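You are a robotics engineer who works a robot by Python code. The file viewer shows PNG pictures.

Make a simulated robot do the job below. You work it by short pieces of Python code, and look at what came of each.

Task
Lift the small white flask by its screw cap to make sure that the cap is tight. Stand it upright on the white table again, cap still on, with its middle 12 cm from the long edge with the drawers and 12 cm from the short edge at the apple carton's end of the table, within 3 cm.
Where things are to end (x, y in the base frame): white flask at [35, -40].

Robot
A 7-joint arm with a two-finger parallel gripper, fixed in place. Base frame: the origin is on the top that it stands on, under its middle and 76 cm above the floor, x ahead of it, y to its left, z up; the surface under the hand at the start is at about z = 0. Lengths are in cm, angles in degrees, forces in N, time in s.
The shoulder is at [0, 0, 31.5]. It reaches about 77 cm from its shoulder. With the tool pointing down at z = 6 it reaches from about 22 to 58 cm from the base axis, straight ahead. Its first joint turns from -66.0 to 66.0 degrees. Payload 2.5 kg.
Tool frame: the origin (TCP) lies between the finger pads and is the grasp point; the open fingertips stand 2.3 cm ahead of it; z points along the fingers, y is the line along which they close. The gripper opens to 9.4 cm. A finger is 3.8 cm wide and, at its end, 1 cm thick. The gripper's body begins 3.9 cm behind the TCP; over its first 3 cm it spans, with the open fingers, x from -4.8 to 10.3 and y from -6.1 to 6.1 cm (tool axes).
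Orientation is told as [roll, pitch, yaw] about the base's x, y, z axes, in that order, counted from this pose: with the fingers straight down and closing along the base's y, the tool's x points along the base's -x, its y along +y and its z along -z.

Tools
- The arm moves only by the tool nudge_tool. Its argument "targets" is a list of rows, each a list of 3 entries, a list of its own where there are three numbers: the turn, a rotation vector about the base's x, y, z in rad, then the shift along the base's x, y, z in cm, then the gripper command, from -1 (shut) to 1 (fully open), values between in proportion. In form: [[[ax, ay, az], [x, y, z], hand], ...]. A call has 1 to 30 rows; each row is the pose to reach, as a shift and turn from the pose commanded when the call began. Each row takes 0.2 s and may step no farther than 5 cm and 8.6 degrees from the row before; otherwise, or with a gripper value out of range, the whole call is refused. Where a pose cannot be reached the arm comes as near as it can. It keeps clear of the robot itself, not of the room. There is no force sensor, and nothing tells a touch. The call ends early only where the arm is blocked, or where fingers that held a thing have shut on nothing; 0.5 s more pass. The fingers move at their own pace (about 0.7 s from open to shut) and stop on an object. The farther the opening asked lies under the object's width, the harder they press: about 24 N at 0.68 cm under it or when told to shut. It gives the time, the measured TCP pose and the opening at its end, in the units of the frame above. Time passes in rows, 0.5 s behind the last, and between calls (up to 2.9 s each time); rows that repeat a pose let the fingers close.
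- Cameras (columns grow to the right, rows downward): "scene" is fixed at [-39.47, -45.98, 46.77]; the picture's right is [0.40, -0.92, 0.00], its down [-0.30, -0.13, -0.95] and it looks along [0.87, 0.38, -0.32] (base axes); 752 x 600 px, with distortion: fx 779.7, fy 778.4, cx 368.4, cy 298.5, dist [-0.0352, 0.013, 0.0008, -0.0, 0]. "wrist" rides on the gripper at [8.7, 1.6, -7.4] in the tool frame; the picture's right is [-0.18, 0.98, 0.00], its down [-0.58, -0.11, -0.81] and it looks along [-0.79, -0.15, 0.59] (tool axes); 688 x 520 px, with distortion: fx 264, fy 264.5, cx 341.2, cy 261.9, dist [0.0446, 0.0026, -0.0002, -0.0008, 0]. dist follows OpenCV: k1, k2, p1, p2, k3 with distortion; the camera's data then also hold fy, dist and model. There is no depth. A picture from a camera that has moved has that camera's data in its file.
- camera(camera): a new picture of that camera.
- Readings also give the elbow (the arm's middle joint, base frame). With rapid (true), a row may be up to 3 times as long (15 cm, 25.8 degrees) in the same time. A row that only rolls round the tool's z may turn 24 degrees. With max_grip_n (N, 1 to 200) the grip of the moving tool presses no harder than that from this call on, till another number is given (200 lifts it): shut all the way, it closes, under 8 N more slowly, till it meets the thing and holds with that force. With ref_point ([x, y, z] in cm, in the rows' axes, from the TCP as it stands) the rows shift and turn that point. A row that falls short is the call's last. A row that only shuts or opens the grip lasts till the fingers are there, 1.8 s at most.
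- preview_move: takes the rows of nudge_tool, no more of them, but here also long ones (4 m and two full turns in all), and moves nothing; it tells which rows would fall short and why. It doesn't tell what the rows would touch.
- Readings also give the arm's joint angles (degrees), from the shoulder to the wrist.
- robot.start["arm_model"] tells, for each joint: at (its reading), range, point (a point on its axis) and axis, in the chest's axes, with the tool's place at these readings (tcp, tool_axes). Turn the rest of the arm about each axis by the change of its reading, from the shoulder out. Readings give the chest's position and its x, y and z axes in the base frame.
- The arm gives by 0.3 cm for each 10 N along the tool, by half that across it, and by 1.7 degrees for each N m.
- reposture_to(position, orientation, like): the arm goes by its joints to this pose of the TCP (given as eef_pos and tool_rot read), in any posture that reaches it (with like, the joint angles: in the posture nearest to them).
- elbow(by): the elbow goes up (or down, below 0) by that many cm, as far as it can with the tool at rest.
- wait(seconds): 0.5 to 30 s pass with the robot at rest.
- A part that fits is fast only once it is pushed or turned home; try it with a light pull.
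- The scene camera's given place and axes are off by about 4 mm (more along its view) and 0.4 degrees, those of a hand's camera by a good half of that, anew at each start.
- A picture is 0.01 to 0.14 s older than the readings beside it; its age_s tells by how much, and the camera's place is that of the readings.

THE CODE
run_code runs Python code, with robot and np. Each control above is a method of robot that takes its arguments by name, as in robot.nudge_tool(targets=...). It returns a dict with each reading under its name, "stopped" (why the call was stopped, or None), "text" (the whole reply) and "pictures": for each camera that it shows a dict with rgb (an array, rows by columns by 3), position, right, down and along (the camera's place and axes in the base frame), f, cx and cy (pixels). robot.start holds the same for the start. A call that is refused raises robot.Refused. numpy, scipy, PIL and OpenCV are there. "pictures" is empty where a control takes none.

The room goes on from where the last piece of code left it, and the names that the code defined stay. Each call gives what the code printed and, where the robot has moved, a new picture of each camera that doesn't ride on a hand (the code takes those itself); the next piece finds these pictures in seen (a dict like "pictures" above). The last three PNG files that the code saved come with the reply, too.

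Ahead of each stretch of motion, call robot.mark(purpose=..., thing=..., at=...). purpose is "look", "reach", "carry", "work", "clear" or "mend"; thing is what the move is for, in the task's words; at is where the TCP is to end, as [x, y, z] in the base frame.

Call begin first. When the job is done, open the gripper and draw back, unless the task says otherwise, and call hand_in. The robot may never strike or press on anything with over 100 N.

Request:
begin()

```text
The code runs in /workdir/runs/start0.
t: 0.0
eef_pos: [26.56, -33.41, 24.23]
tool_rot: [0.0, 0.0, 0.0]
gripper_width: 9.39
joint angles: [47.8, 28.5, -4.9, 97.1, 2.9, 54.5, -53.8]
elbow: [11.0, -12.57, 56.53]
chest position: [0.05, -0.05, 31.57]
chest axes: [[1.0, 0.0004, 0.0], [-0.0004, 1.0, 0.0], [0.0, 0.0, 1.0]]
at 0 s; pictures: scene
```

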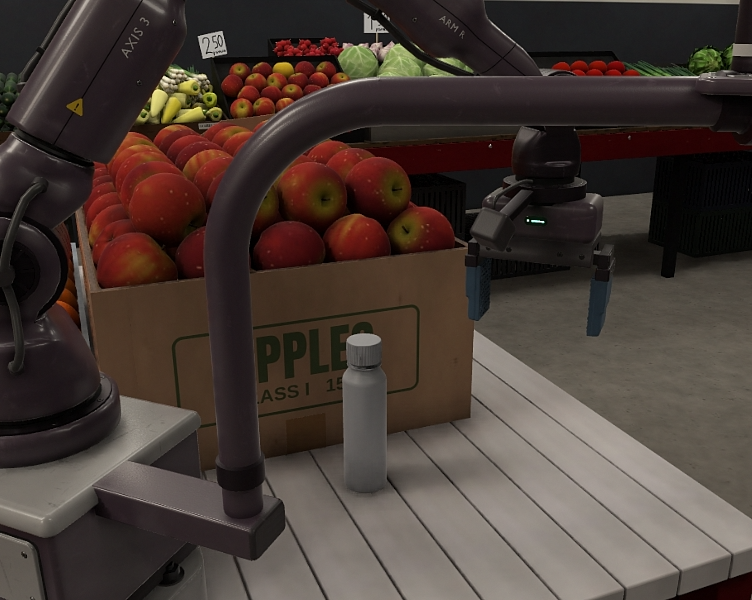

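```python
from PIL import Image
import cv2
print({k:(v if k not in('pictures',) else list(v.keys())) for k,v in robot.start.items()})
s=robot.camera(camera="scene"); w=robot.camera(camera="wrist")
S0=s['pictures']['scene']; W0=w['pictures']['wrist']
for p in (S0,W0): print({k:v for k,v in p.items() if k!='rgb'})
Image.fromarray(S0['rgb']).resize((1504,1200),Image.LANCZOS).save('s0.png')
Image.fromarray(W0['rgb']).resize((1376,1040),Image.LANCZOS).save('w0.png')
```

```text
{'stopped': None, 'text': 't: 0.0\neef_pos: [26.56, -33.41, 24.23]\ntool_rot: [0.0, 0.0, 0.0]\ngripper_width: 9.39\njoint angles: [47.8, 28.5, -4.9, 97.1, 2.9, 54.5, -53.8]\nelbow: [11.0, -12.57, 56.53]\nchest position: [0.05, -0.05, 31.57]\nchest axes: [[1.0, 0.0004, 0.0], [-0.0004, 1.0, 0.0], [0.0, 0.0, 1.0]]', 't': 0.0, 'eef_pos': [26.56, -33.41, 24.23], 'tool_rot': [0.0, 0.0, 0.0], 'gripper_width': 9.39, 'joint angles': [47.8, 28.5, -4.9, 97.1, 2.9, 54.5, -53.8], 'elbow': [11.0, -12.57, 56.53], 'chest position': [0.05, -0.05, 31.57], 'chest axes': [[1.0, 0.0004, 0.0], [-0.0004, 1.0, 0.0], [0.0, 0.0, 1.0]], 'pictures': ['scene', 'wrist'], 'arm_model': {'at': [47.76, 28.52, -4.91, 97.09, 2.88, 54.52, -53.78], 'range': [[-64.0, 64.0], [-84.0, 118.0], [-147.0, 147.0], [2.0, 147.0], [-164.0, 164.0], [-115.0, 115.0], [-172.0, 172.0]], 'point': [[0.0, 0.0, -11.5], [0.0, 0.0, 0.0], [2.89, -3.18, 7.91], [11.06, -12.54, 25.06], [16.73, -20.04, 21.71], [26.56, -33.44, 9.87], [26.56, -33.43, 3.47]], 'axis': [[0.0, 0.0, -1.0], [0.7404, 0.6722, 0.0], [0.3209, -0.3535, 0.8787], [0.7883, 0.614, -0.0409], [0.4814, -0.6567, -0.5804], [0.8065, 0.5912, 0.0001], [0.0, 0.0001, -1.0]], 'slides': [False, False, False, False, False, False, False], 'tcp': [26.56, -33.43, -7.23], 'tool_axes': [[-1.0, -0.0003, 0.0], [-0.0003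, 1.0, 0.0001], [0.0, 0.0001, -1.0]]}}
{'position': array([-39.47, -45.98,  46.77]), 'right': array([ 0.4017, -0.9158,  0.    ]), 'down': array([-0.2957, -0.1297, -0.9464]), 'along': array([ 0.8667,  0.3801, -0.3229]), 'f': 779.7, 'cx': 368.4, 'cy': 298.5, 'fy': 778.4, 'dist': array([-0.0352,  0.013 ,  0.0008, -0.    ,  0.    ]), 'model': 'radial', 'age_s': 0.059}
{'position': array([ 17.84, -31.84,  31.52]), 'right': array([0.1841, 0.9829, 0.0023]), 'down': array([ 0.5821, -0.1108,  0.8056]), 'along': array([ 0.792 , -0.147 , -0.5925]), 'f': 264.0, 'cx': 341.2, 'cy': 261.9, 'fy': 264.5, 'dist': array([ 0.0446,  0.0026, -0.0002, -0.0008,  0.    ]), 'model': 'radial', 'age_s': 0.041}
at 0 s; pictures: s0.png, w0.png
```

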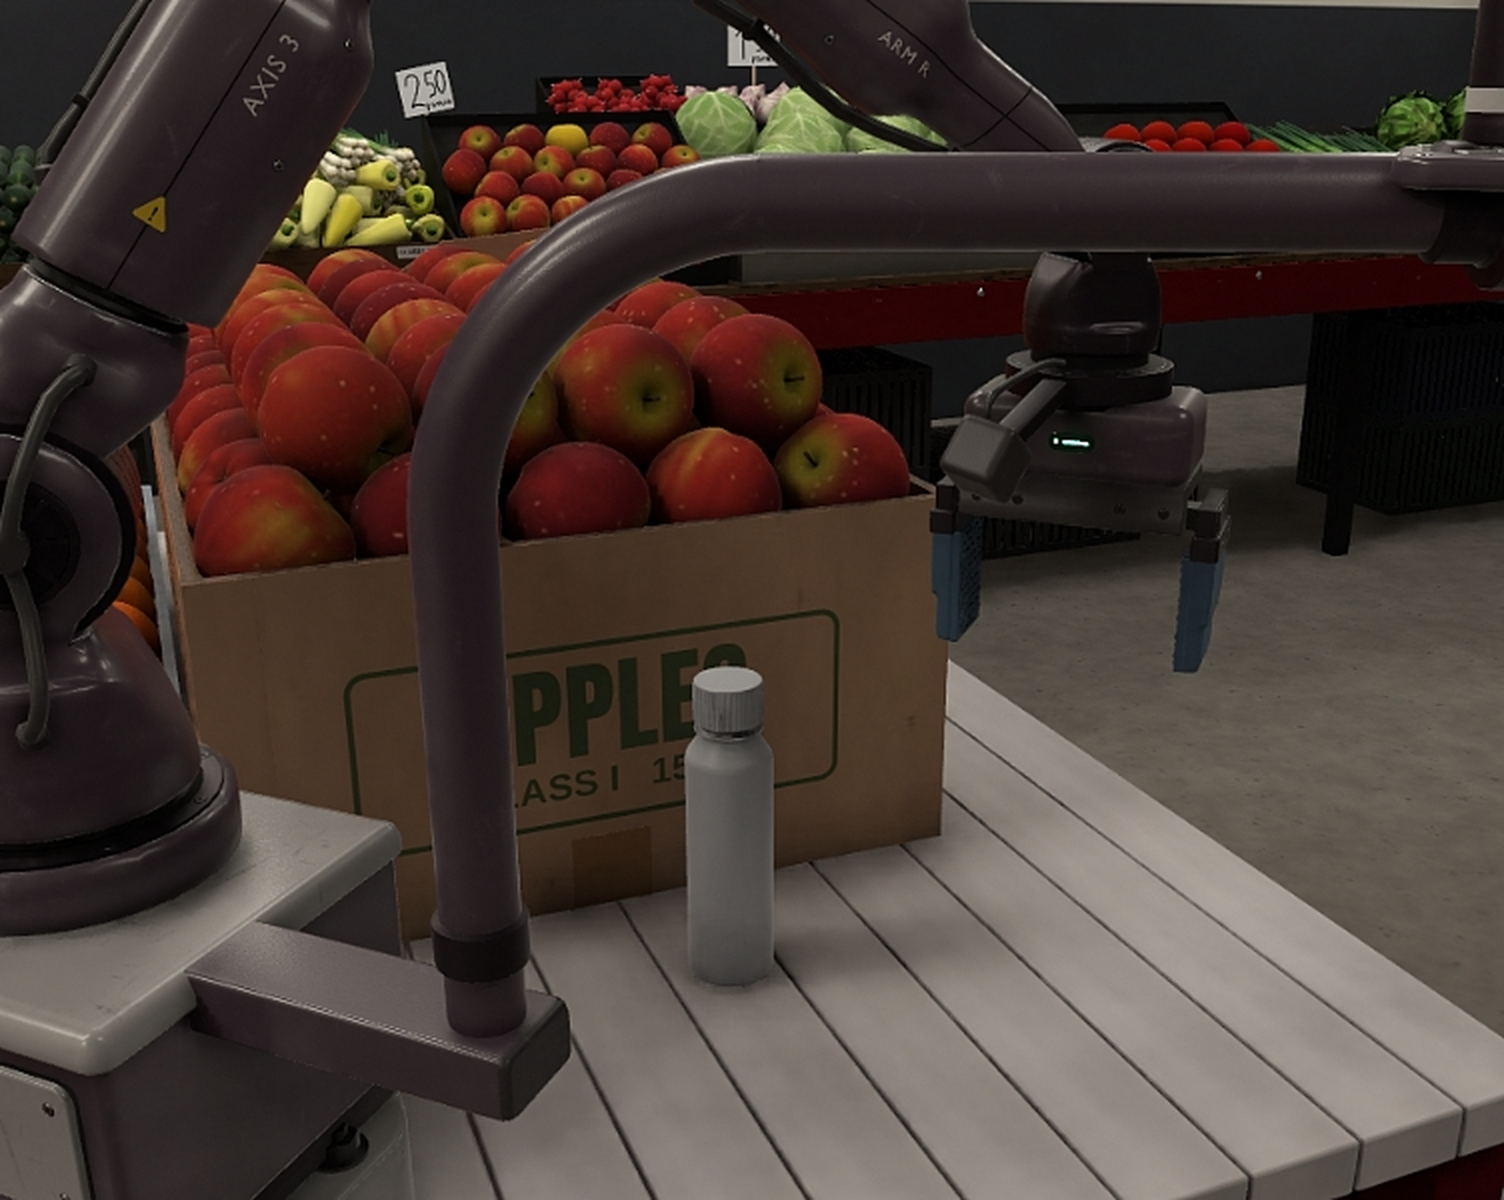

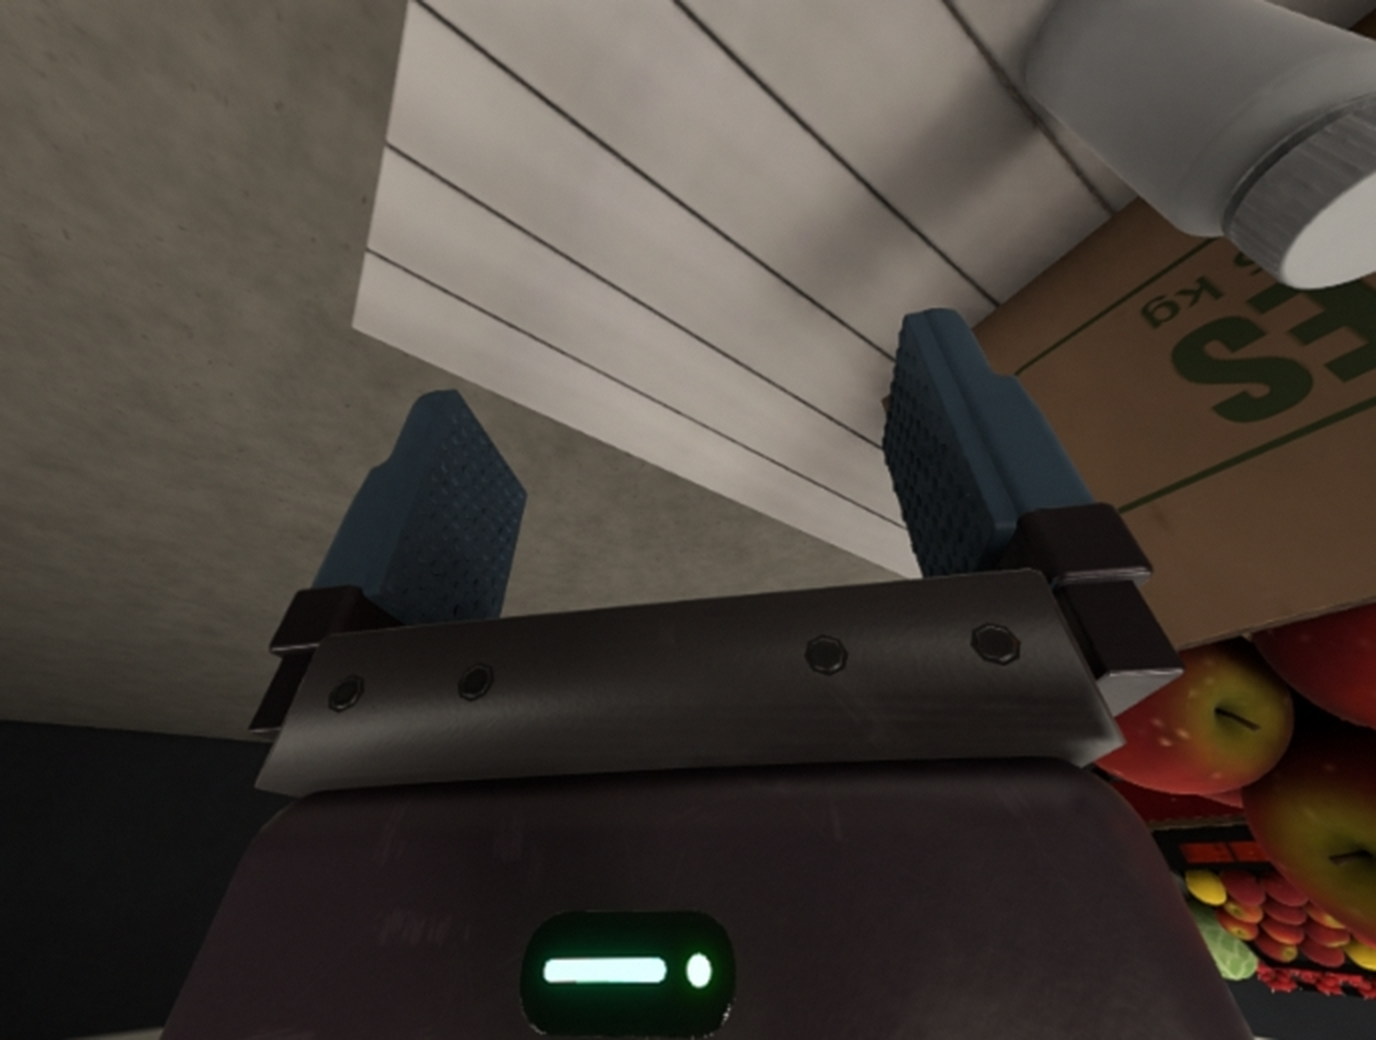

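```python
def K(p): return np.array([[p['f'],0,p['cx']],[0,p.get('fy',p['f']),p['cy']],[0,0,1.]])
def ray(p,u,v):
    n=cv2.undistortPoints(np.array([[[u,v]]],float),K(p),np.array(p['dist'],float))[0,0]
    d=p['right']*n[0]+p['down']*n[1]+p['along']; return np.array(p['position'],float),d/np.linalg.norm(d)
def onz(p,u,v,z=0):
    o,d=ray(p,u,v); return o+d*(z-o[2])/d[2]
def proj(p,X):
    X=np.atleast_2d(np.array(X,float))-p['position']
    c=np.stack([X@p['right'],X@p['down'],X@p['along']],1)
    return cv2.projectPoints(c,np.zeros(3),np.zeros(3),K(p),np.array(p['dist'],float))[0][:,0]
def tri(*rs):
    A=np.zeros((3,3));b=np.zeros(3)
    for o,d in rs:
        M=np.eye(3)-np.outer(d,d);A+=M;b+=M@o
    X=np.linalg.solve(A,b)
    return X,[np.linalg.norm(np.cross(X-o,d)) for o,d in rs]
np.set_printoptions(precision=2,suppress=True)
print('W corner',onz(W0,353/2,327/2), 'edge',onz(W0,409/2,0),onz(W0,915/2,577/2))
print('S far edge',onz(S0,950/2,661/2),onz(S0,1500/2,1066/2),'near edge',onz(S0,1462/2,1107/2),onz(S0,1358/2,1140/2),onz(S0,1250/2,1175/2))
print('S carton bottom',onz(S0,940/2,835/2),onz(S0,530/2,916/2),onz(S0,410/2,940/2))
print('W carton bottom',onz(W0,885/2,402/2),onz(W0,975/2,327/2),onz(W0,1138/2,197/2))
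print('flask base front',onz(S0,732/2,986/2))
def crop(p,box,k,name):
    im=Image.fromarray(p['rgb']).crop(box); im=im.resize((im.width*k,im.height*k),Image.BICUBIC); im.save(name)
crop(S0,(320,320,420,510),7,'c1.png')
crop(W0,(488,0,688,170),6,'c2.png')
```

```text
W corner [ 34.5  -56.91   0.  ] edge [ 21.47 -44.09   0.  ] [ 75.23 -15.1    0.  ]
S far edge [ 78.1  -13.73  -0.  ] [ 35.24 -54.56   0.  ] near edge [ 30.98 -52.81   0.  ] [ 26.46 -48.36   0.  ] [ 22.   -44.05   0.  ]
S carton bottom [ 47.91 -21.9    0.  ] [28.6  -3.01  0.  ] [23.57  1.84  0.  ]
W carton bottom [ 47.48 -21.58   0.  ] [ 42.04 -16.59   0.  ] [ 35.61 -10.28   0.  ]
flask base front [ 26.66 -16.7    0.  ]
at 0 s; pictures: c1.png, c2.png
```

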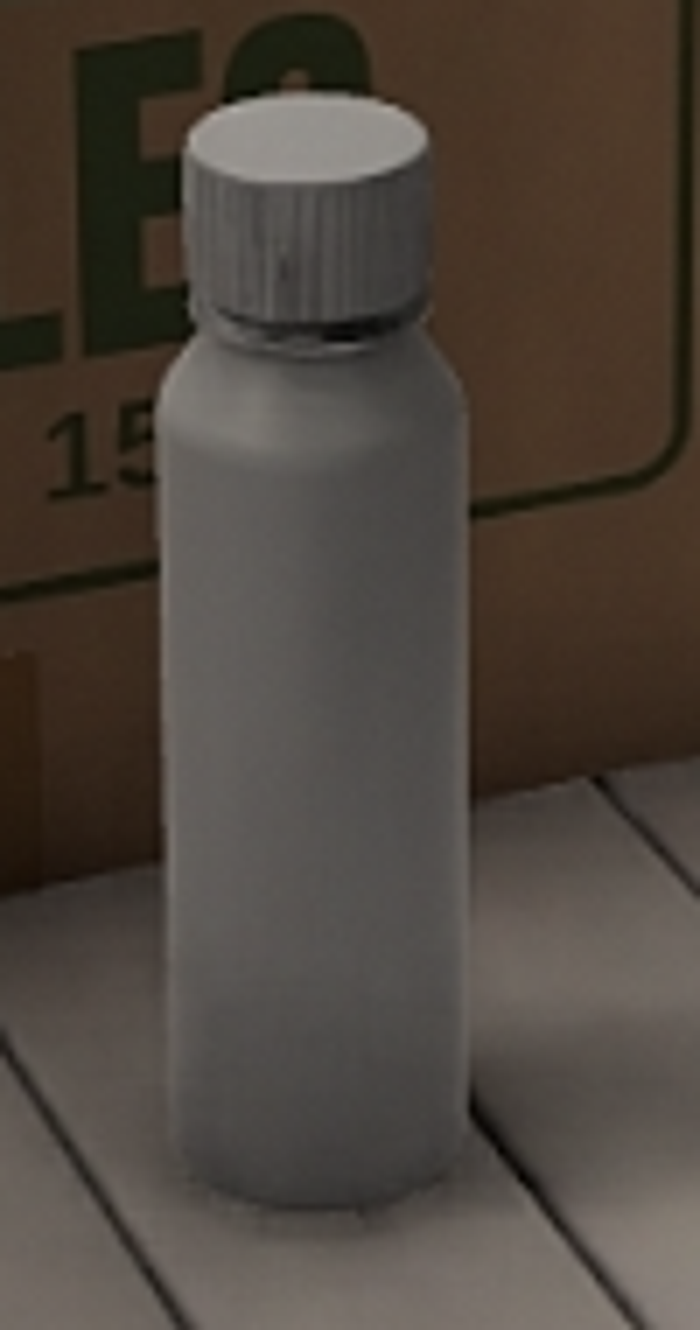

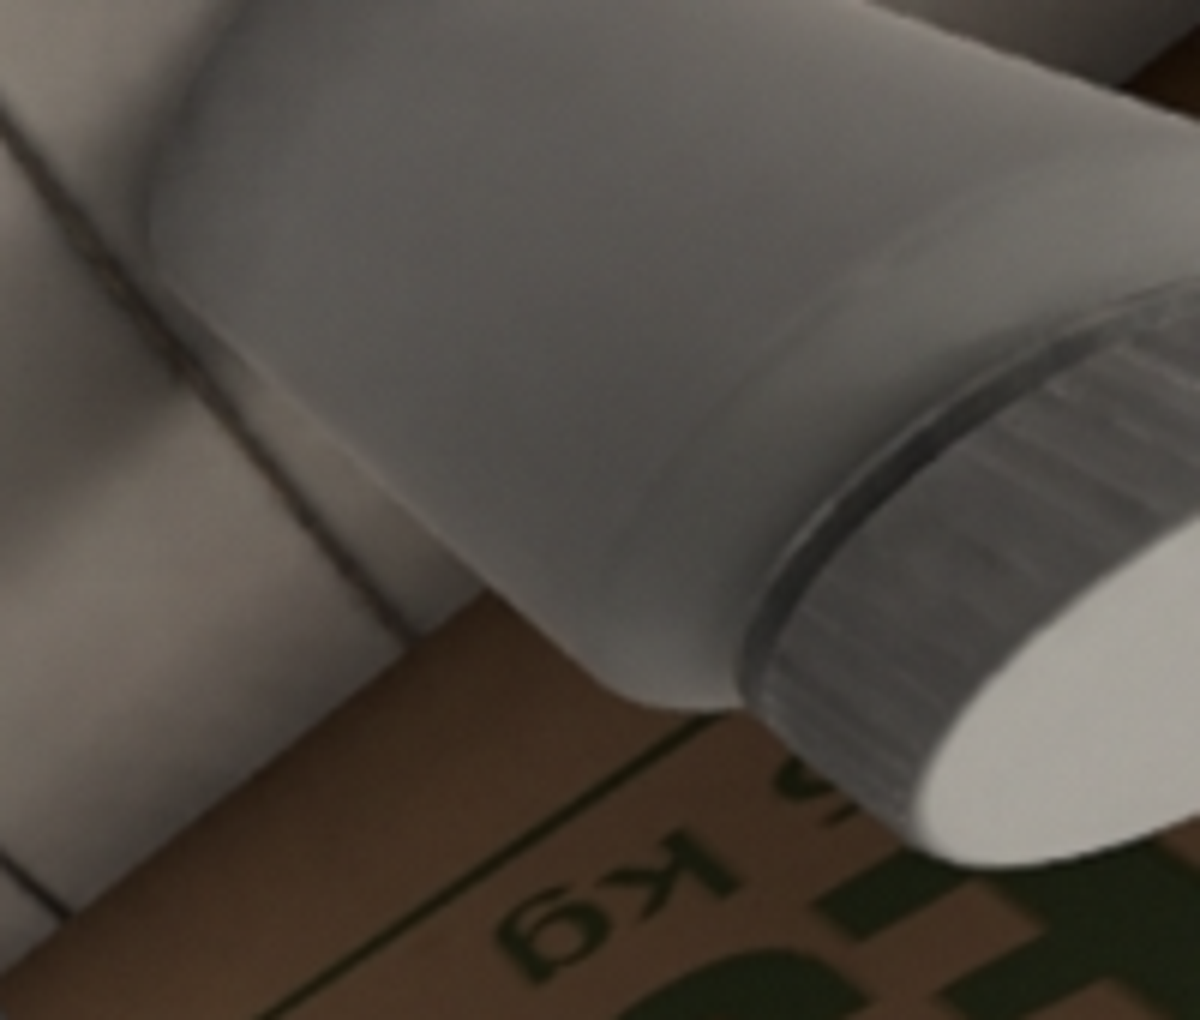

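```python
from scipy.optimize import least_squares
sp=[(320+x/7-.5,320+y/7-.5) for x,y in [(187,140),(430,140),(308,93),(308,184),(230,174),(390,173),(225,106),(390,104)]]
wp=[(488+x/6-.5,y/6-.5) for x,y in [(1198,523),(1100,583),(1000,668),(940,750),(918,810),(942,855),(1000,868),(1100,851),(1198,815)]]
def res(q):
    return [np.linalg.norm(onz(p,u,v,q[2])[:2]-q[:2])-q[3] for p,pts in((S0,sp),(W0,wp)) for u,v in pts]
f=least_squares(res,[29,-15,20,2.3]);print(f.x,np.array(res(f.x)))
cap=f.x
def circ(c,z,r): 
    a=np.linspace(0,2*np.pi,60); return np.c_[c[0]+r*np.cos(a),c[1]+r*np.sin(a),np.full(60,z)]
def overlay(p,box,k,name,curves):
    im=Image.fromarray(p['rgb']).crop(box); im=np.array(im.resize((im.width*k,im.height*k),Image.BICUBIC))
    im=np.clip(im*1.4,0,255).astype(np.uint8)
    for c in curves:
        for u,v in proj(p,c):
            cv2.circle(im,(int((u+.5-box[0])*k),int((v+.5-box[1])*k)),1,(255,0,0),-1)
    Image.fromarray(im).save(name)
cs=[circ(cap,cap[2],cap[3]),circ(cap,cap[2]-2.2,cap[3]),circ(cap,0,2.35)]
overlay(S0,(320,320,420,510),7,'c1.png',cs);overlay(W0,(488,0,688,170),6,'c2.png',cs)
```

```text
[ -4.11 -15.76  39.3   29.13] [-0.19  0.22 -0.41  0.39  0.18  0.43 -0.44 -0.17  0.43  0.18 -0.11 -0.31
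 -0.39 -0.33 -0.14  0.18  0.48]
Traceback (most recent call last):
  File "code3", line 19, in <module>
    overlay(S0,(320,320,420,510),7,'c1.png',cs);overlay(W0,(488,0,688,170),6,'c2.png',cs)
                                                ~~~~~~~^^^^^^^^^^^^^^^^^^^^^^^^^^^^^^^^^^
  File "code3", line 16, in overlay
    cv2.circle(im,(int((u+.5-box[0])*k),int((v+.5-box[1])*k)),1,(255,0,0),-1)
    ~~~~~~~~~~^^^^^^^^^^^^^^^^^^^^^^^^^^^^^^^^^^^^^^^^^^^^^^^^^^^^^^^^^^^^^^^
cv2.error: OpenCV(4.12.0) :-1: error: (-5:Bad argument) in function 'circle'
> Overload resolution failed:
>  - Can't parse 'center'. Sequence item with index 0 has a wrong type
>  - Can't parse 'center'. Sequence item with index 0 has a wrong type
at 0 s; pictures: c1.png
```

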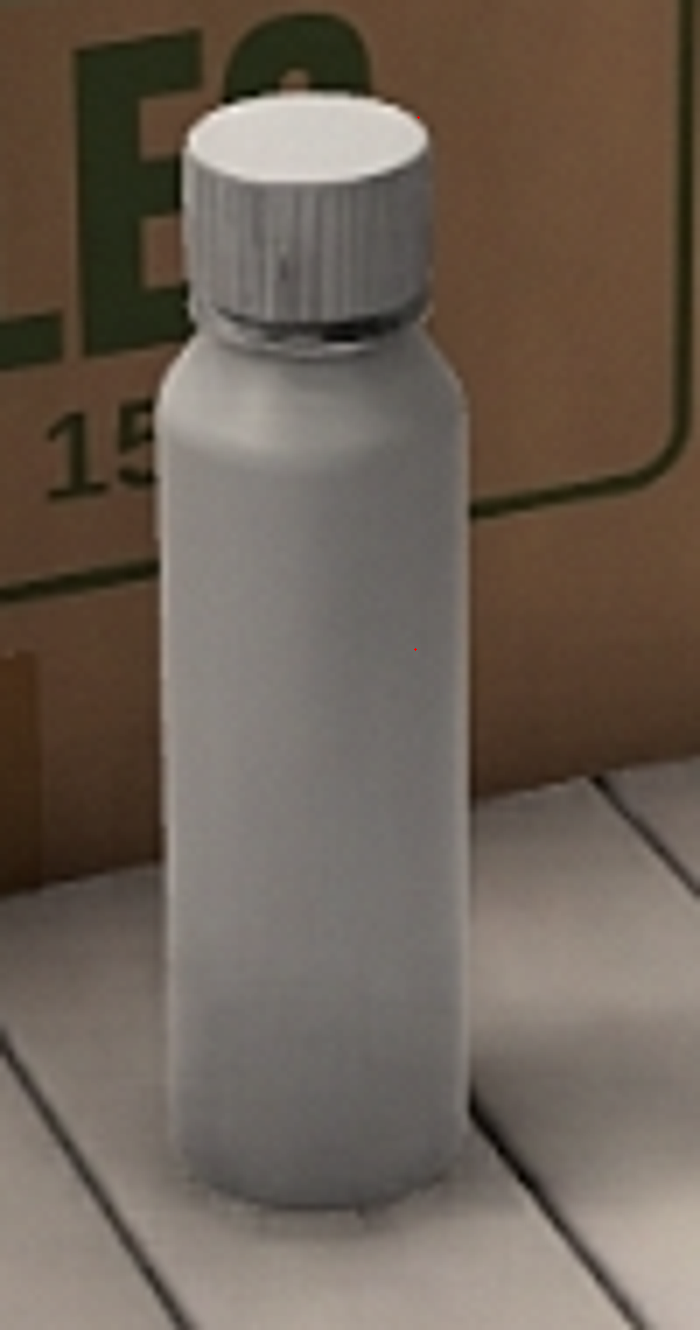

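```python
for z in (15,16,17,18): print(z,onz(S0,320+308/7-.5,320+138/7-.5,z))
f=least_squares(res,[28.5,-15.7,17,1.8],bounds=([20,-22,12,1],[35,-10,22,3]));print(f.x,np.array(res(f.x)))
cap=f.x
cs=[circ(cap,cap[2],cap[3]),circ(cap,cap[2]-2.2,cap[3]),circ(cap,0,2.25)]
overlay(S0,(320,320,420,510),7,'c1.png',cs);overlay(W0,(488,0,688,170),6,'c2.png',cs)
```

```text
15 [ 32.93 -13.64  15.  ]
16 [ 30.66 -14.66  16.  ]
17 [ 28.38 -15.68  17.  ]
18 [ 26.1  -16.69  18.  ]
[ 27.7  -16.06  17.3    1.78] [ 0.04 -0.08  0.03 -0.04  0.02 -0.05  0.04 -0.01 -0.08  0.02  0.07  0.06
  0.07  0.05  0.02 -0.05 -0.11]
at 0 s; pictures: c1.png, c2.png
```

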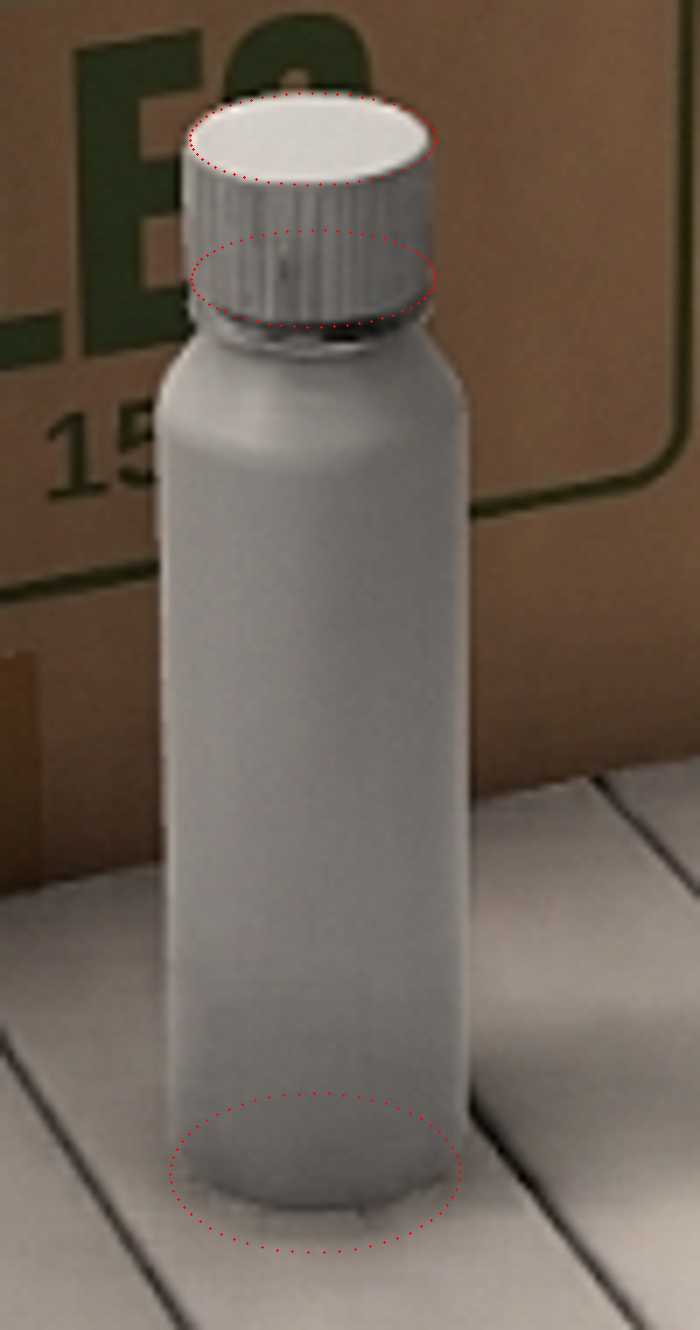

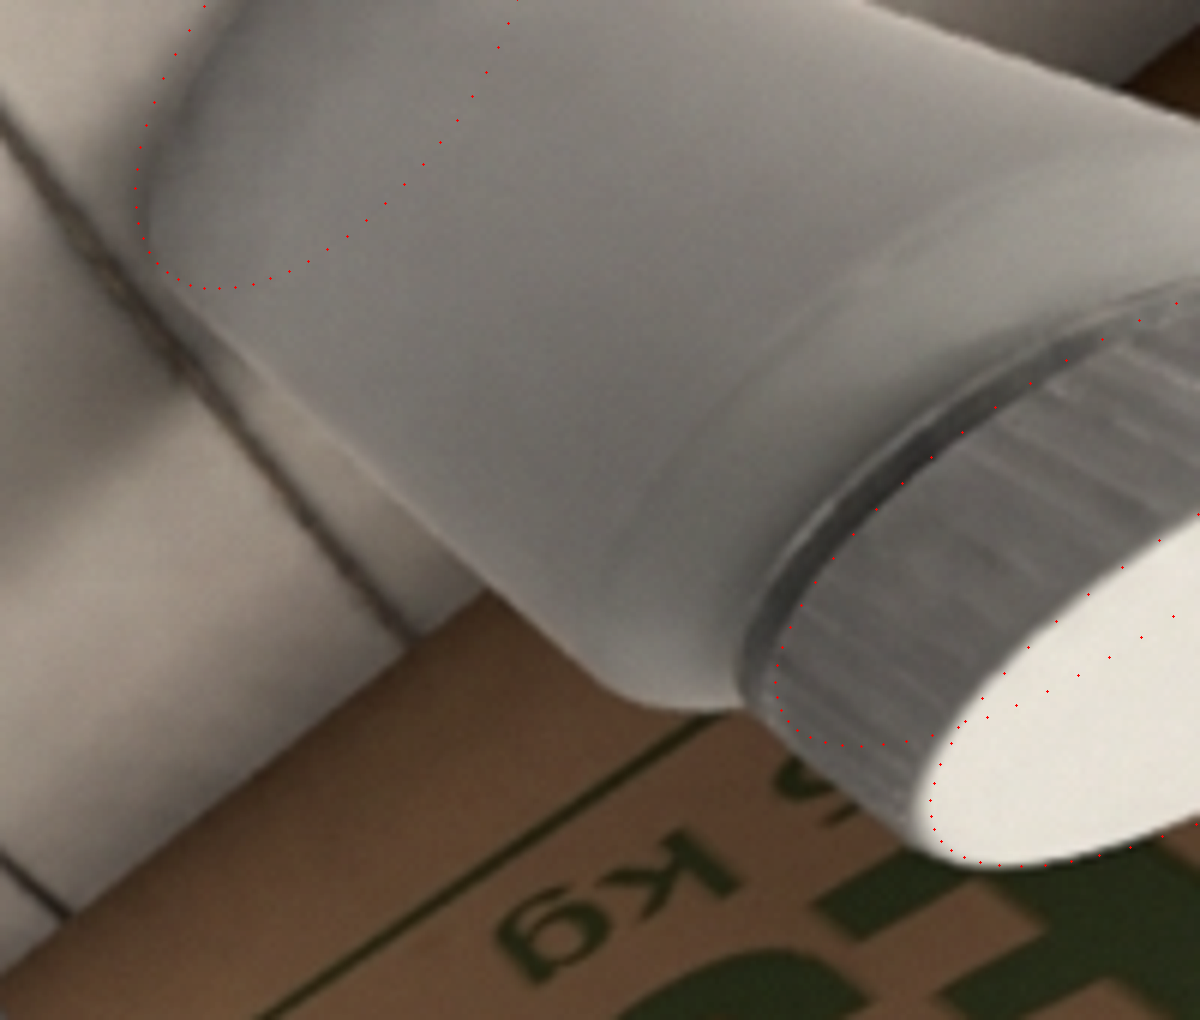

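```python
n=np.array([.70,.714,0])
def onplane(p,u,v,n,c):
    o,d=ray(p,u,v); return o+d*(c-n@o)/(n@d)
print('carton top',onplane(S0,466,247,n,17.9),onplane(S0,92,293,n,17.9),onplane(W0,620,318,n,17.9))
for z in (12,15,18): print(z,'pedestal',onz(S0,197,415,z),onz(S0,45,522,z),'pole',onz(S0,243,510,z))
def path(pts,yaw=0,g0=1,g1=None,N=10):
    # smooth Bezier from zero through control points, eased in time
    from math import comb
    P=np.vstack([np.zeros(3)]+[np.array(p,float) for p in pts]); m=len(P)-1
    ts=np.linspace(0,1,400); C=sum(comb(m,i)*((ts**i)*(1-ts)**(m-i))[:,None]*P[i] for i in range(m+1))
    L=np.r_[0,np.cumsum(np.linalg.norm(np.diff(C,axis=0),axis=1))]
    g1=g0 if g1 is None else g1; rows=[]
    for k in range(1,N+1):
        t=k/N; s=3*t*t-2*t**3
        X=[float(np.interp(s*L[-1],L,C[:,j])) for j in range(3)]
        rows.append([[0,0,float(np.radians(yaw)*s)],X,float(g0+(g1-g0)*s)])
    return rows
cmd=np.array([26.56,-33.41,24.23])
pre=np.array([27.85,-15.95,22.5])
d=pre-cmd
rows=path([[d[0],d[1],0],d],yaw=25,g0=1,g1=0.55,N=9)
print(robot.preview_move(targets=rows+[[[0,0,float(np.radians(25))],[float(d[0]),float(d[1]),-7.1],0.55],[[0,0,float(np.radians(25))],[8.2,-6.6,-7.1],0.55]])['text'])
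```

```text
carton top [ 46.75 -20.76  22.82] [16.68  8.72 22.32] [ 40.62 -14.76  22.64]
12 pedestal [15.43 -3.91 12.  ] [-3.73 -3.7  12.  ] pole [  3.72 -16.49  12.  ]
15 pedestal [10.69 -7.54 15.  ] [-6.81 -7.35 15.  ] pole [ -0.01 -19.04  15.  ]
18 pedestal [  5.95 -11.17  18.  ] [ -9.89 -11.    18.  ] pole [ -3.73 -21.58  18.  ]
every row is in reach
at 0 s; pictures: scene
```

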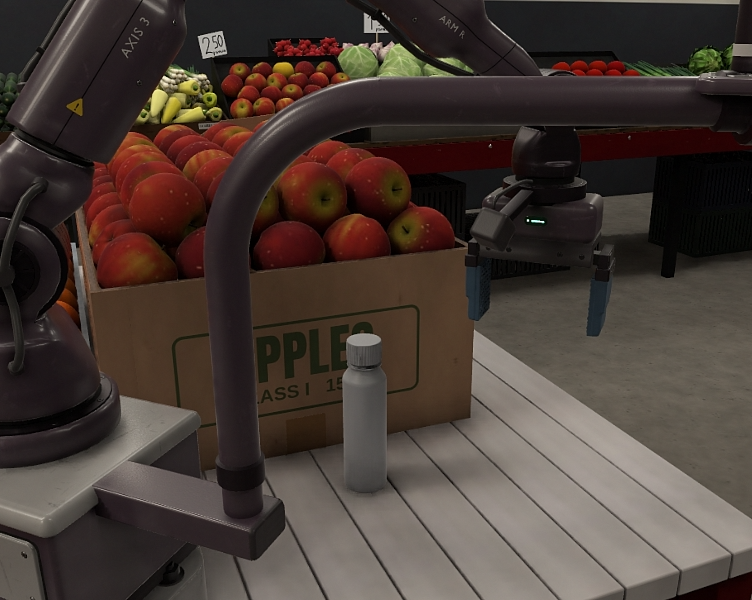

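```python
robot.mark(purpose="reach",thing="white flask's screw cap",at=[27.85,-15.95,17.2])
r=robot.nudge_tool(targets=rows); print(r['text']); cmd=pre.copy()
W1=robot.camera(camera="wrist")['pictures']['wrist']
print({k:v for k,v in W1.items() if k!='rgb'})
overlay(W1,(0,0,688,520),2,'w1.png',cs)
```

```text
t: 2.2
eef_pos: [27.77, -16.07, 22.33]
tool_rot: [0.2, 0.1, 25.1]
gripper_width: 7.39
joint angles: [33.7, 14.2, 4.2, 123.6, -1.6, 42.5, -53.6]
elbow: [8.28, -5.33, 59.83]
joints allow a turn about the tool's z of: [280.0, -130.0]
chest position: [0.05, -0.05, 31.57]
chest axes: [[1.0, 0.0, 0.0], [0.0, 1.0, 0.0], [0.0, 0.0, 1.0]]
{'position': array([ 19.25, -18.25,  29.74]), 'right': array([-0.25,  0.97,  0.  ]), 'down': array([0.58, 0.15, 0.8 ]), 'along': array([ 0.78,  0.2 , -0.59]), 'f': 264.0, 'cx': 341.2, 'cy': 261.9, 'fy': 264.5, 'dist': array([ 0.04,  0.  , -0.  , -0.  ,  0.  ]), 'model': 'radial', 'age_s': 0.036}
at 2 s; pictures: scene, w1.png
```

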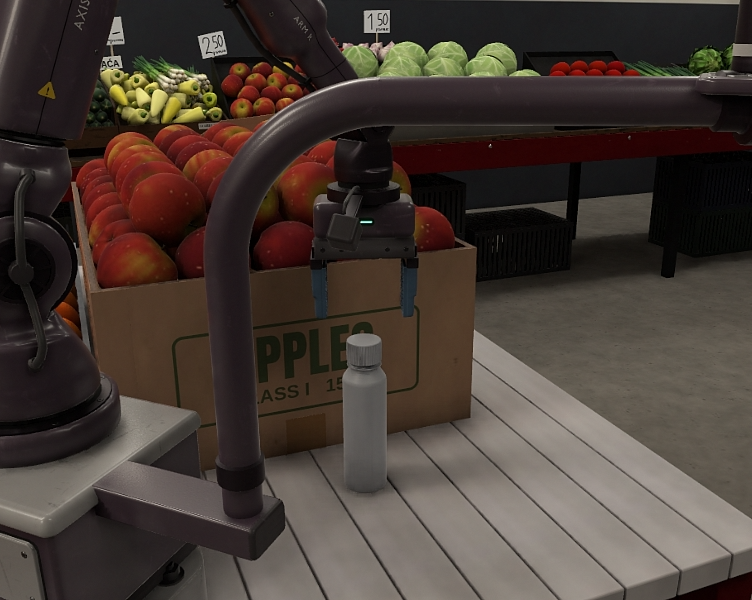

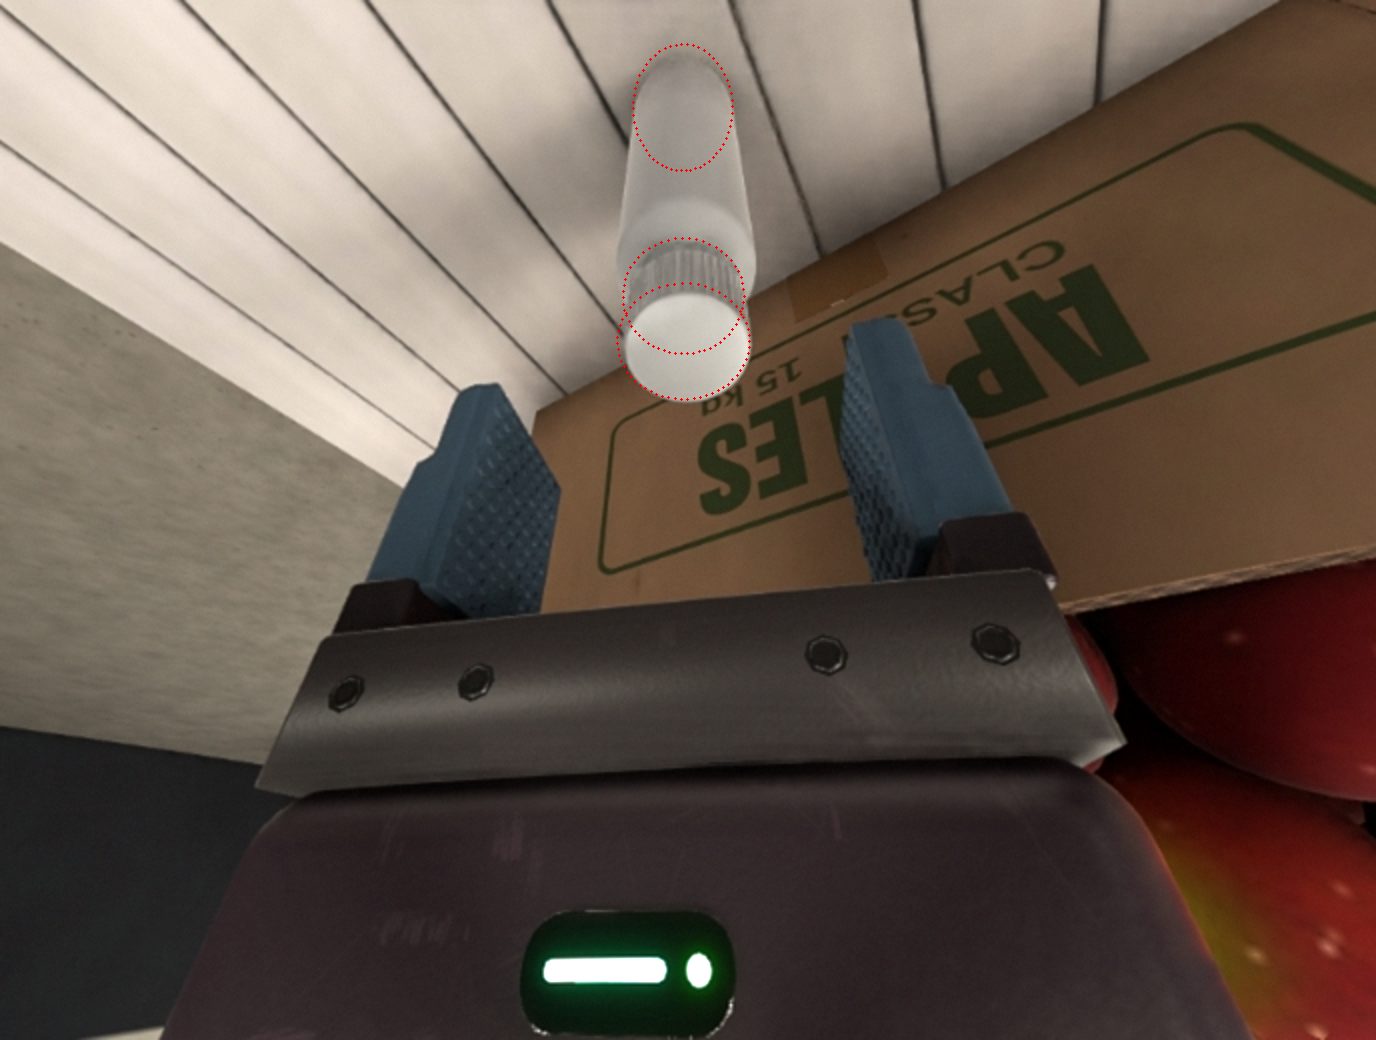

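```python
crop(W1,(293,10,393,210),6,'c1.png')
S1=seen['scene']; crop(S1,(295,240,435,400),7,'c2.png')
```

```text
at 2 s; pictures: c1.png, c2.png
```

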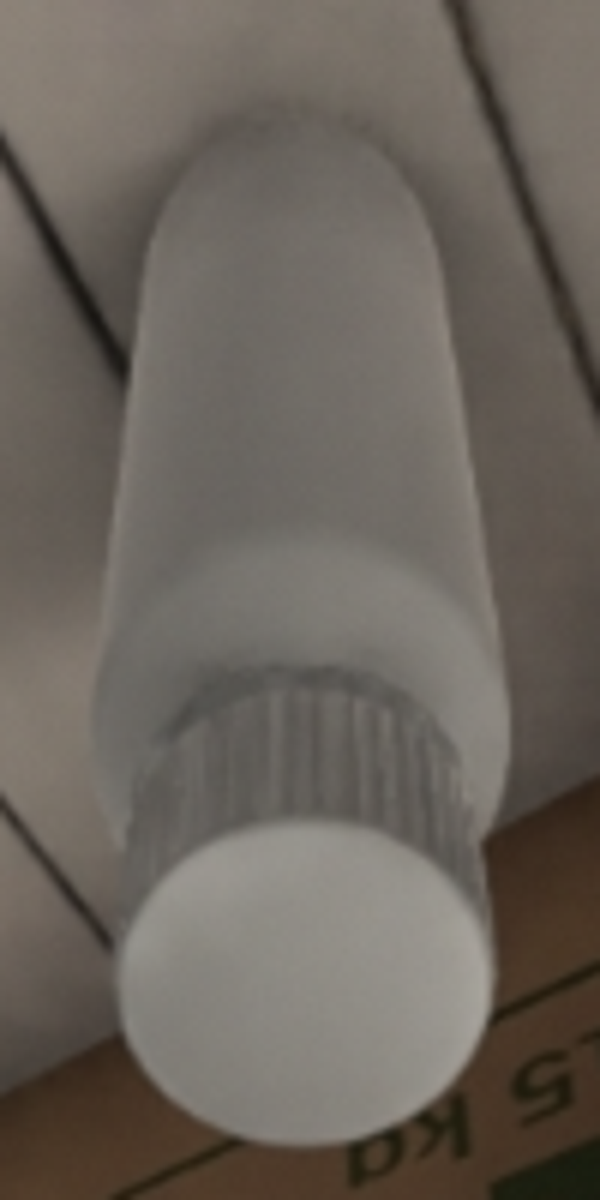

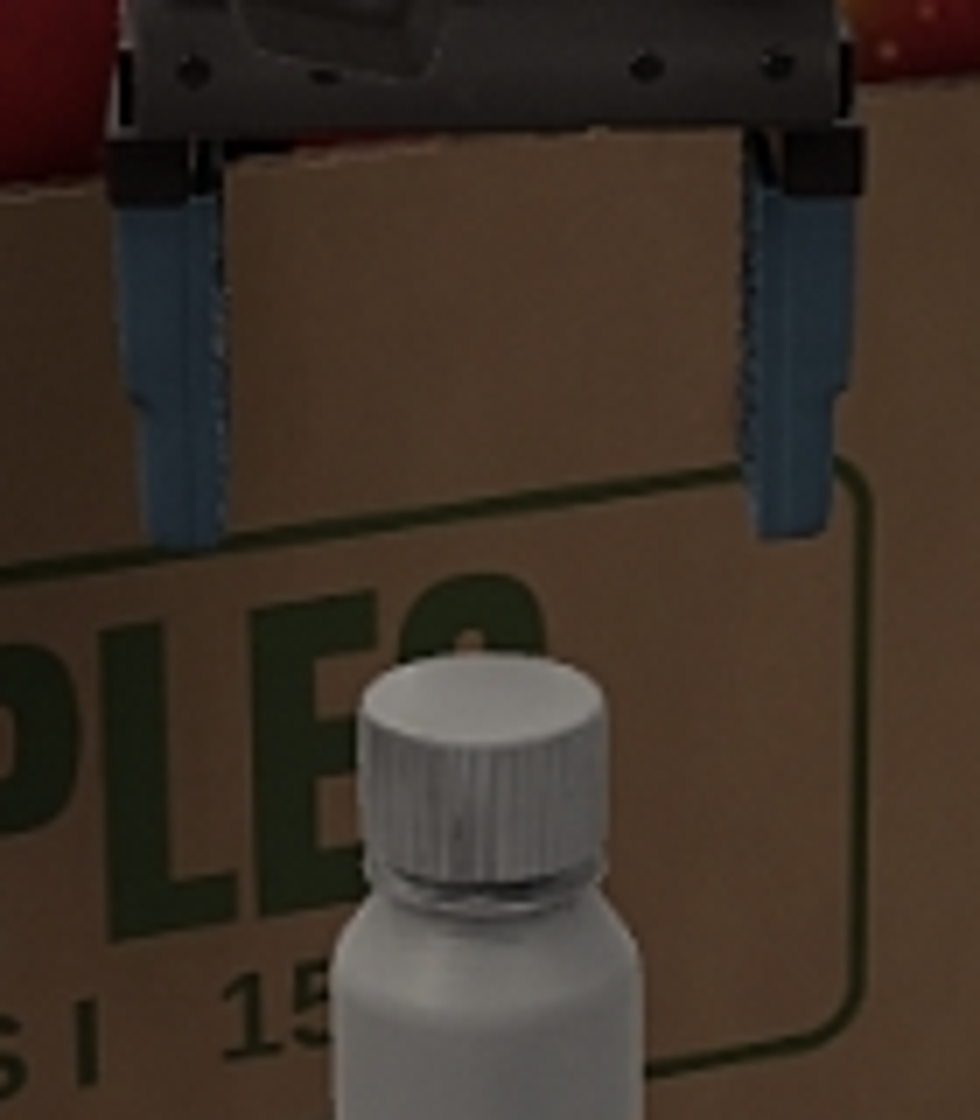

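```python
wp1=[(293+x/6-.5,10+y/6-.5) for x,y in [(120,990),(491,980),(305,820),(305,1146),(175,868),(435,865),(175,1100),(437,1097)]]
def fit(sets):
    rs=lambda q:[np.linalg.norm(onz(p,u,v,q[2])[:2]-q[:2])-q[3] for p,pts in sets for u,v in pts]
    f=least_squares(rs,[28,-15.9,17.1,1.75],bounds=([20,-22,12,1],[35,-10,22,3]));print(f.x,np.abs(rs(f.x)).max());return f.x
fit([(W0,wp),(W1,wp1)]);fit([(S0,sp),(W1,wp1)]);cap=fit([(S0,sp),(W0,wp),(W1,wp1)])
# fingertip corners as check of the cameras
c,s_=np.cos(np.radians(25.1)),np.sin(np.radians(25.1)); T=np.array(r['eef_pos'])
for a in(-1.9,1.9):
  for b in(-3.7,3.7):
    X=T+[a*c-b*s_,a*s_+b*c,-2.3]; print(a,b,(proj(S1,X)[0]+.5-[295,240])*7,(proj(W1,X)[0]+.5)*2)
```

```text
[ 28.04 -15.85  16.97   1.73] 0.06324551038406545
[ 27.92 -15.89  17.21   1.75] 0.05217171880540539
[ 27.86 -15.96  17.22   1.75] 0.1652588266328685
-1.9 -3.7 [757.12 564.46] [503.99 377.94]
-1.9 3.7 [229.18 569.02] [844.79 321.63]
1.9 -3.7 [739.97 474.29] [566.29 487.31]
1.9 3.7 [235.72 478.45] [836.18 452.29]
at 2 s; pictures: none, as the robot has not moved
```

```python
robot.mark(purpose="reach",thing="white flask's screw cap",at=[27.95,-15.9,17.25])
d=[0.16,0.16,-5.05]
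rows=path([d],g0=0.55,g1=0.2,N=5)+[[[0,0,0],d,-1]]
r=robot.nudge_tool(targets=rows); print(r['text']); G=np.array(r['eef_pos'])
W2=robot.camera(camera="wrist")['pictures']['wrist']; S2=robot.camera(camera="scene")['pictures']['scene']
overlay(W2,(0,0,688,520),2,'w1.png',[]);overlay(S2,(295,270,435,510),5,'c2.png',[])
```

```text
t: 4.5
eef_pos: [27.97, -15.77, 17.43]
tool_rot: [0.2, 0.1, 25.1]
gripper_width: 3.45
joint angles: [32.8, 21.9, 3.7, 125.3, -2.6, 33.2, -52.3]
elbow: [11.84, -6.96, 58.2]
joints allow a turn about the tool's z of: [280.0, -140.0]
chest position: [0.05, -0.05, 31.57]
chest axes: [[1.0, 0.0, 0.0], [0.0, 1.0, 0.0], [0.0, 0.0, 1.0]]
at 5 s; pictures: scene, w1.png, c2.png
```

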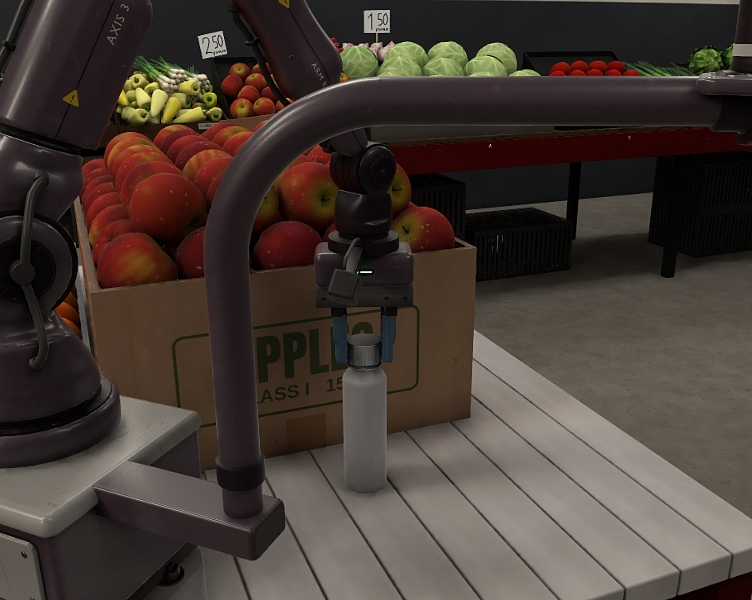

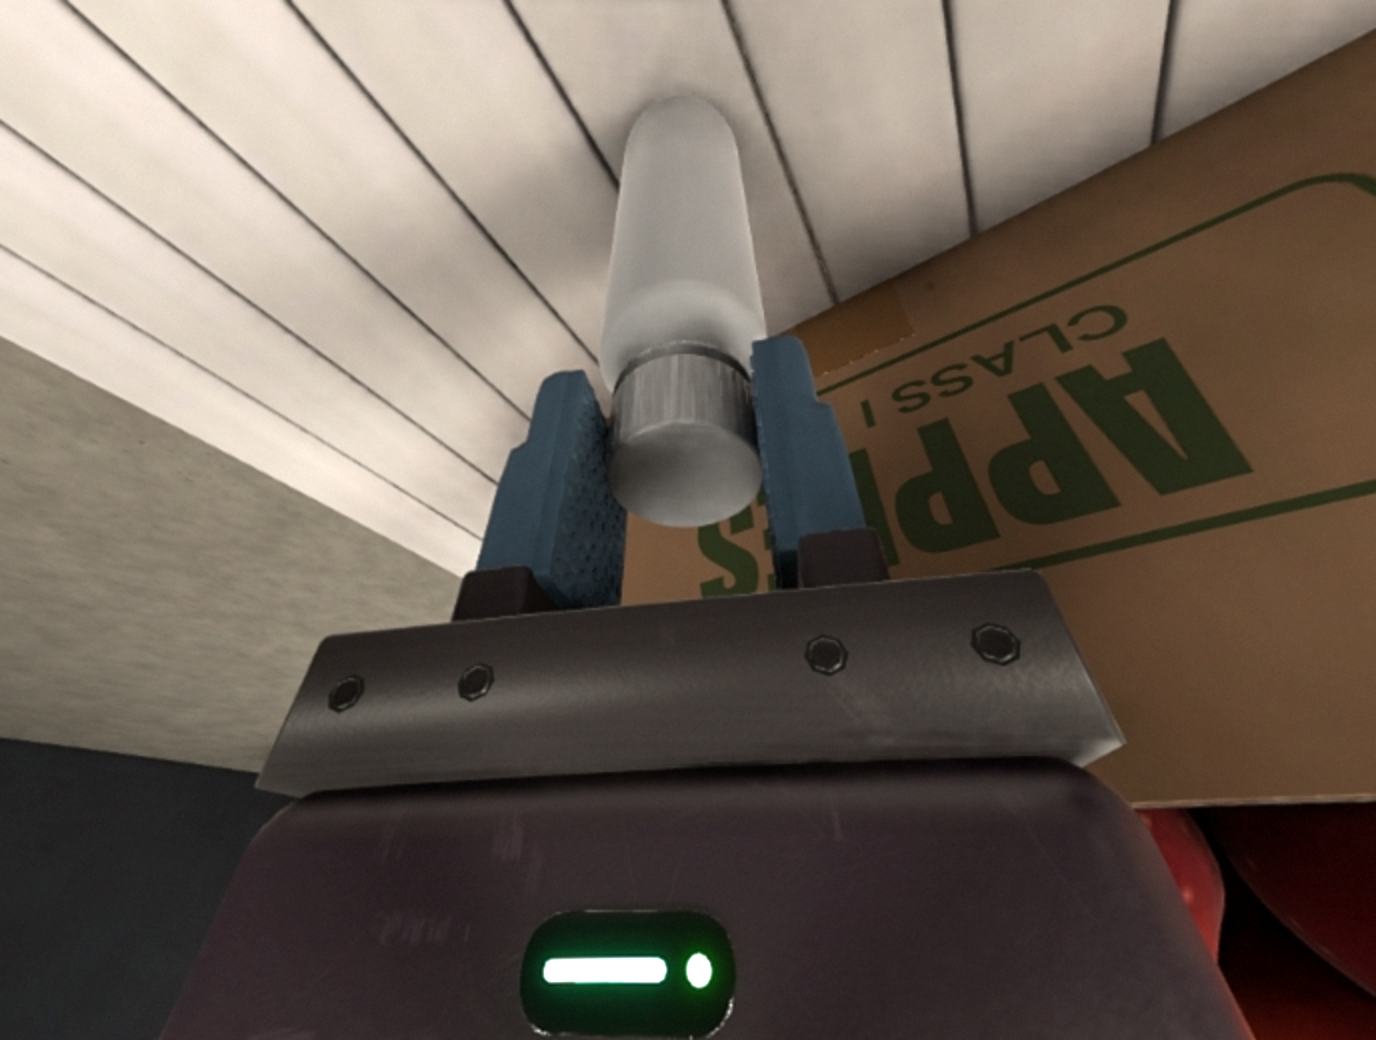

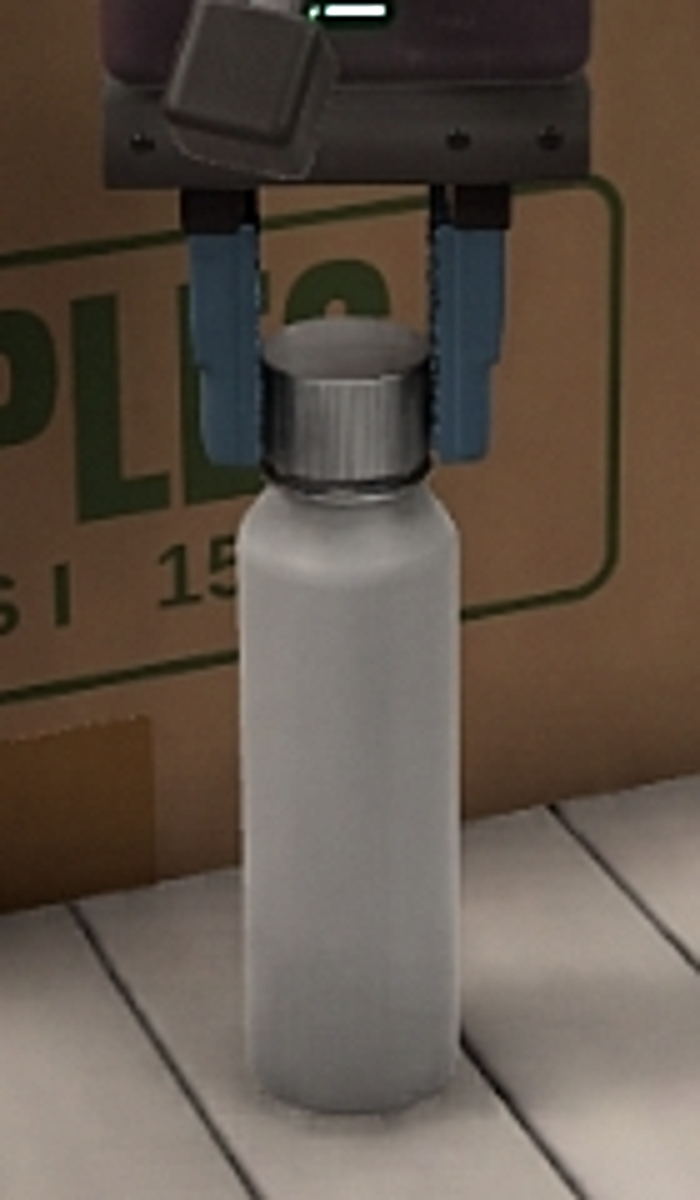

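```python
robot.mark(purpose="carry",thing="white flask, lifted by its screw cap",at=[27.97,-15.8,20.4])
r=robot.nudge_tool(targets=path([[0,0,3.0]],g0=-1,N=5)); print(r['text'])
W3=robot.camera(camera="wrist")['pictures']['wrist']; S3=robot.camera(camera="scene")['pictures']['scene']
overlay(W3,(0,0,688,520),2,'w1.png',[]);overlay(S3,(295,270,435,510),5,'c2.png',[])
```

```text
t: 5.9
eef_pos: [28.0, -15.76, 20.43]
tool_rot: [0.2, 0.1, 25.1]
gripper_width: 3.45
joint angles: [33.0, 17.0, 4.1, 124.4, -2.0, 38.9, -52.7]
elbow: [9.59, -5.98, 59.28]
joints allow a turn about the tool's z of: [280.0, -130.0]
chest position: [0.05, -0.05, 31.57]
chest axes: [[1.0, 0.0, 0.0], [0.0, 1.0, 0.0], [0.0, 0.0, 1.0]]
at 6 s; pictures: scene, w1.png, c2.png
```

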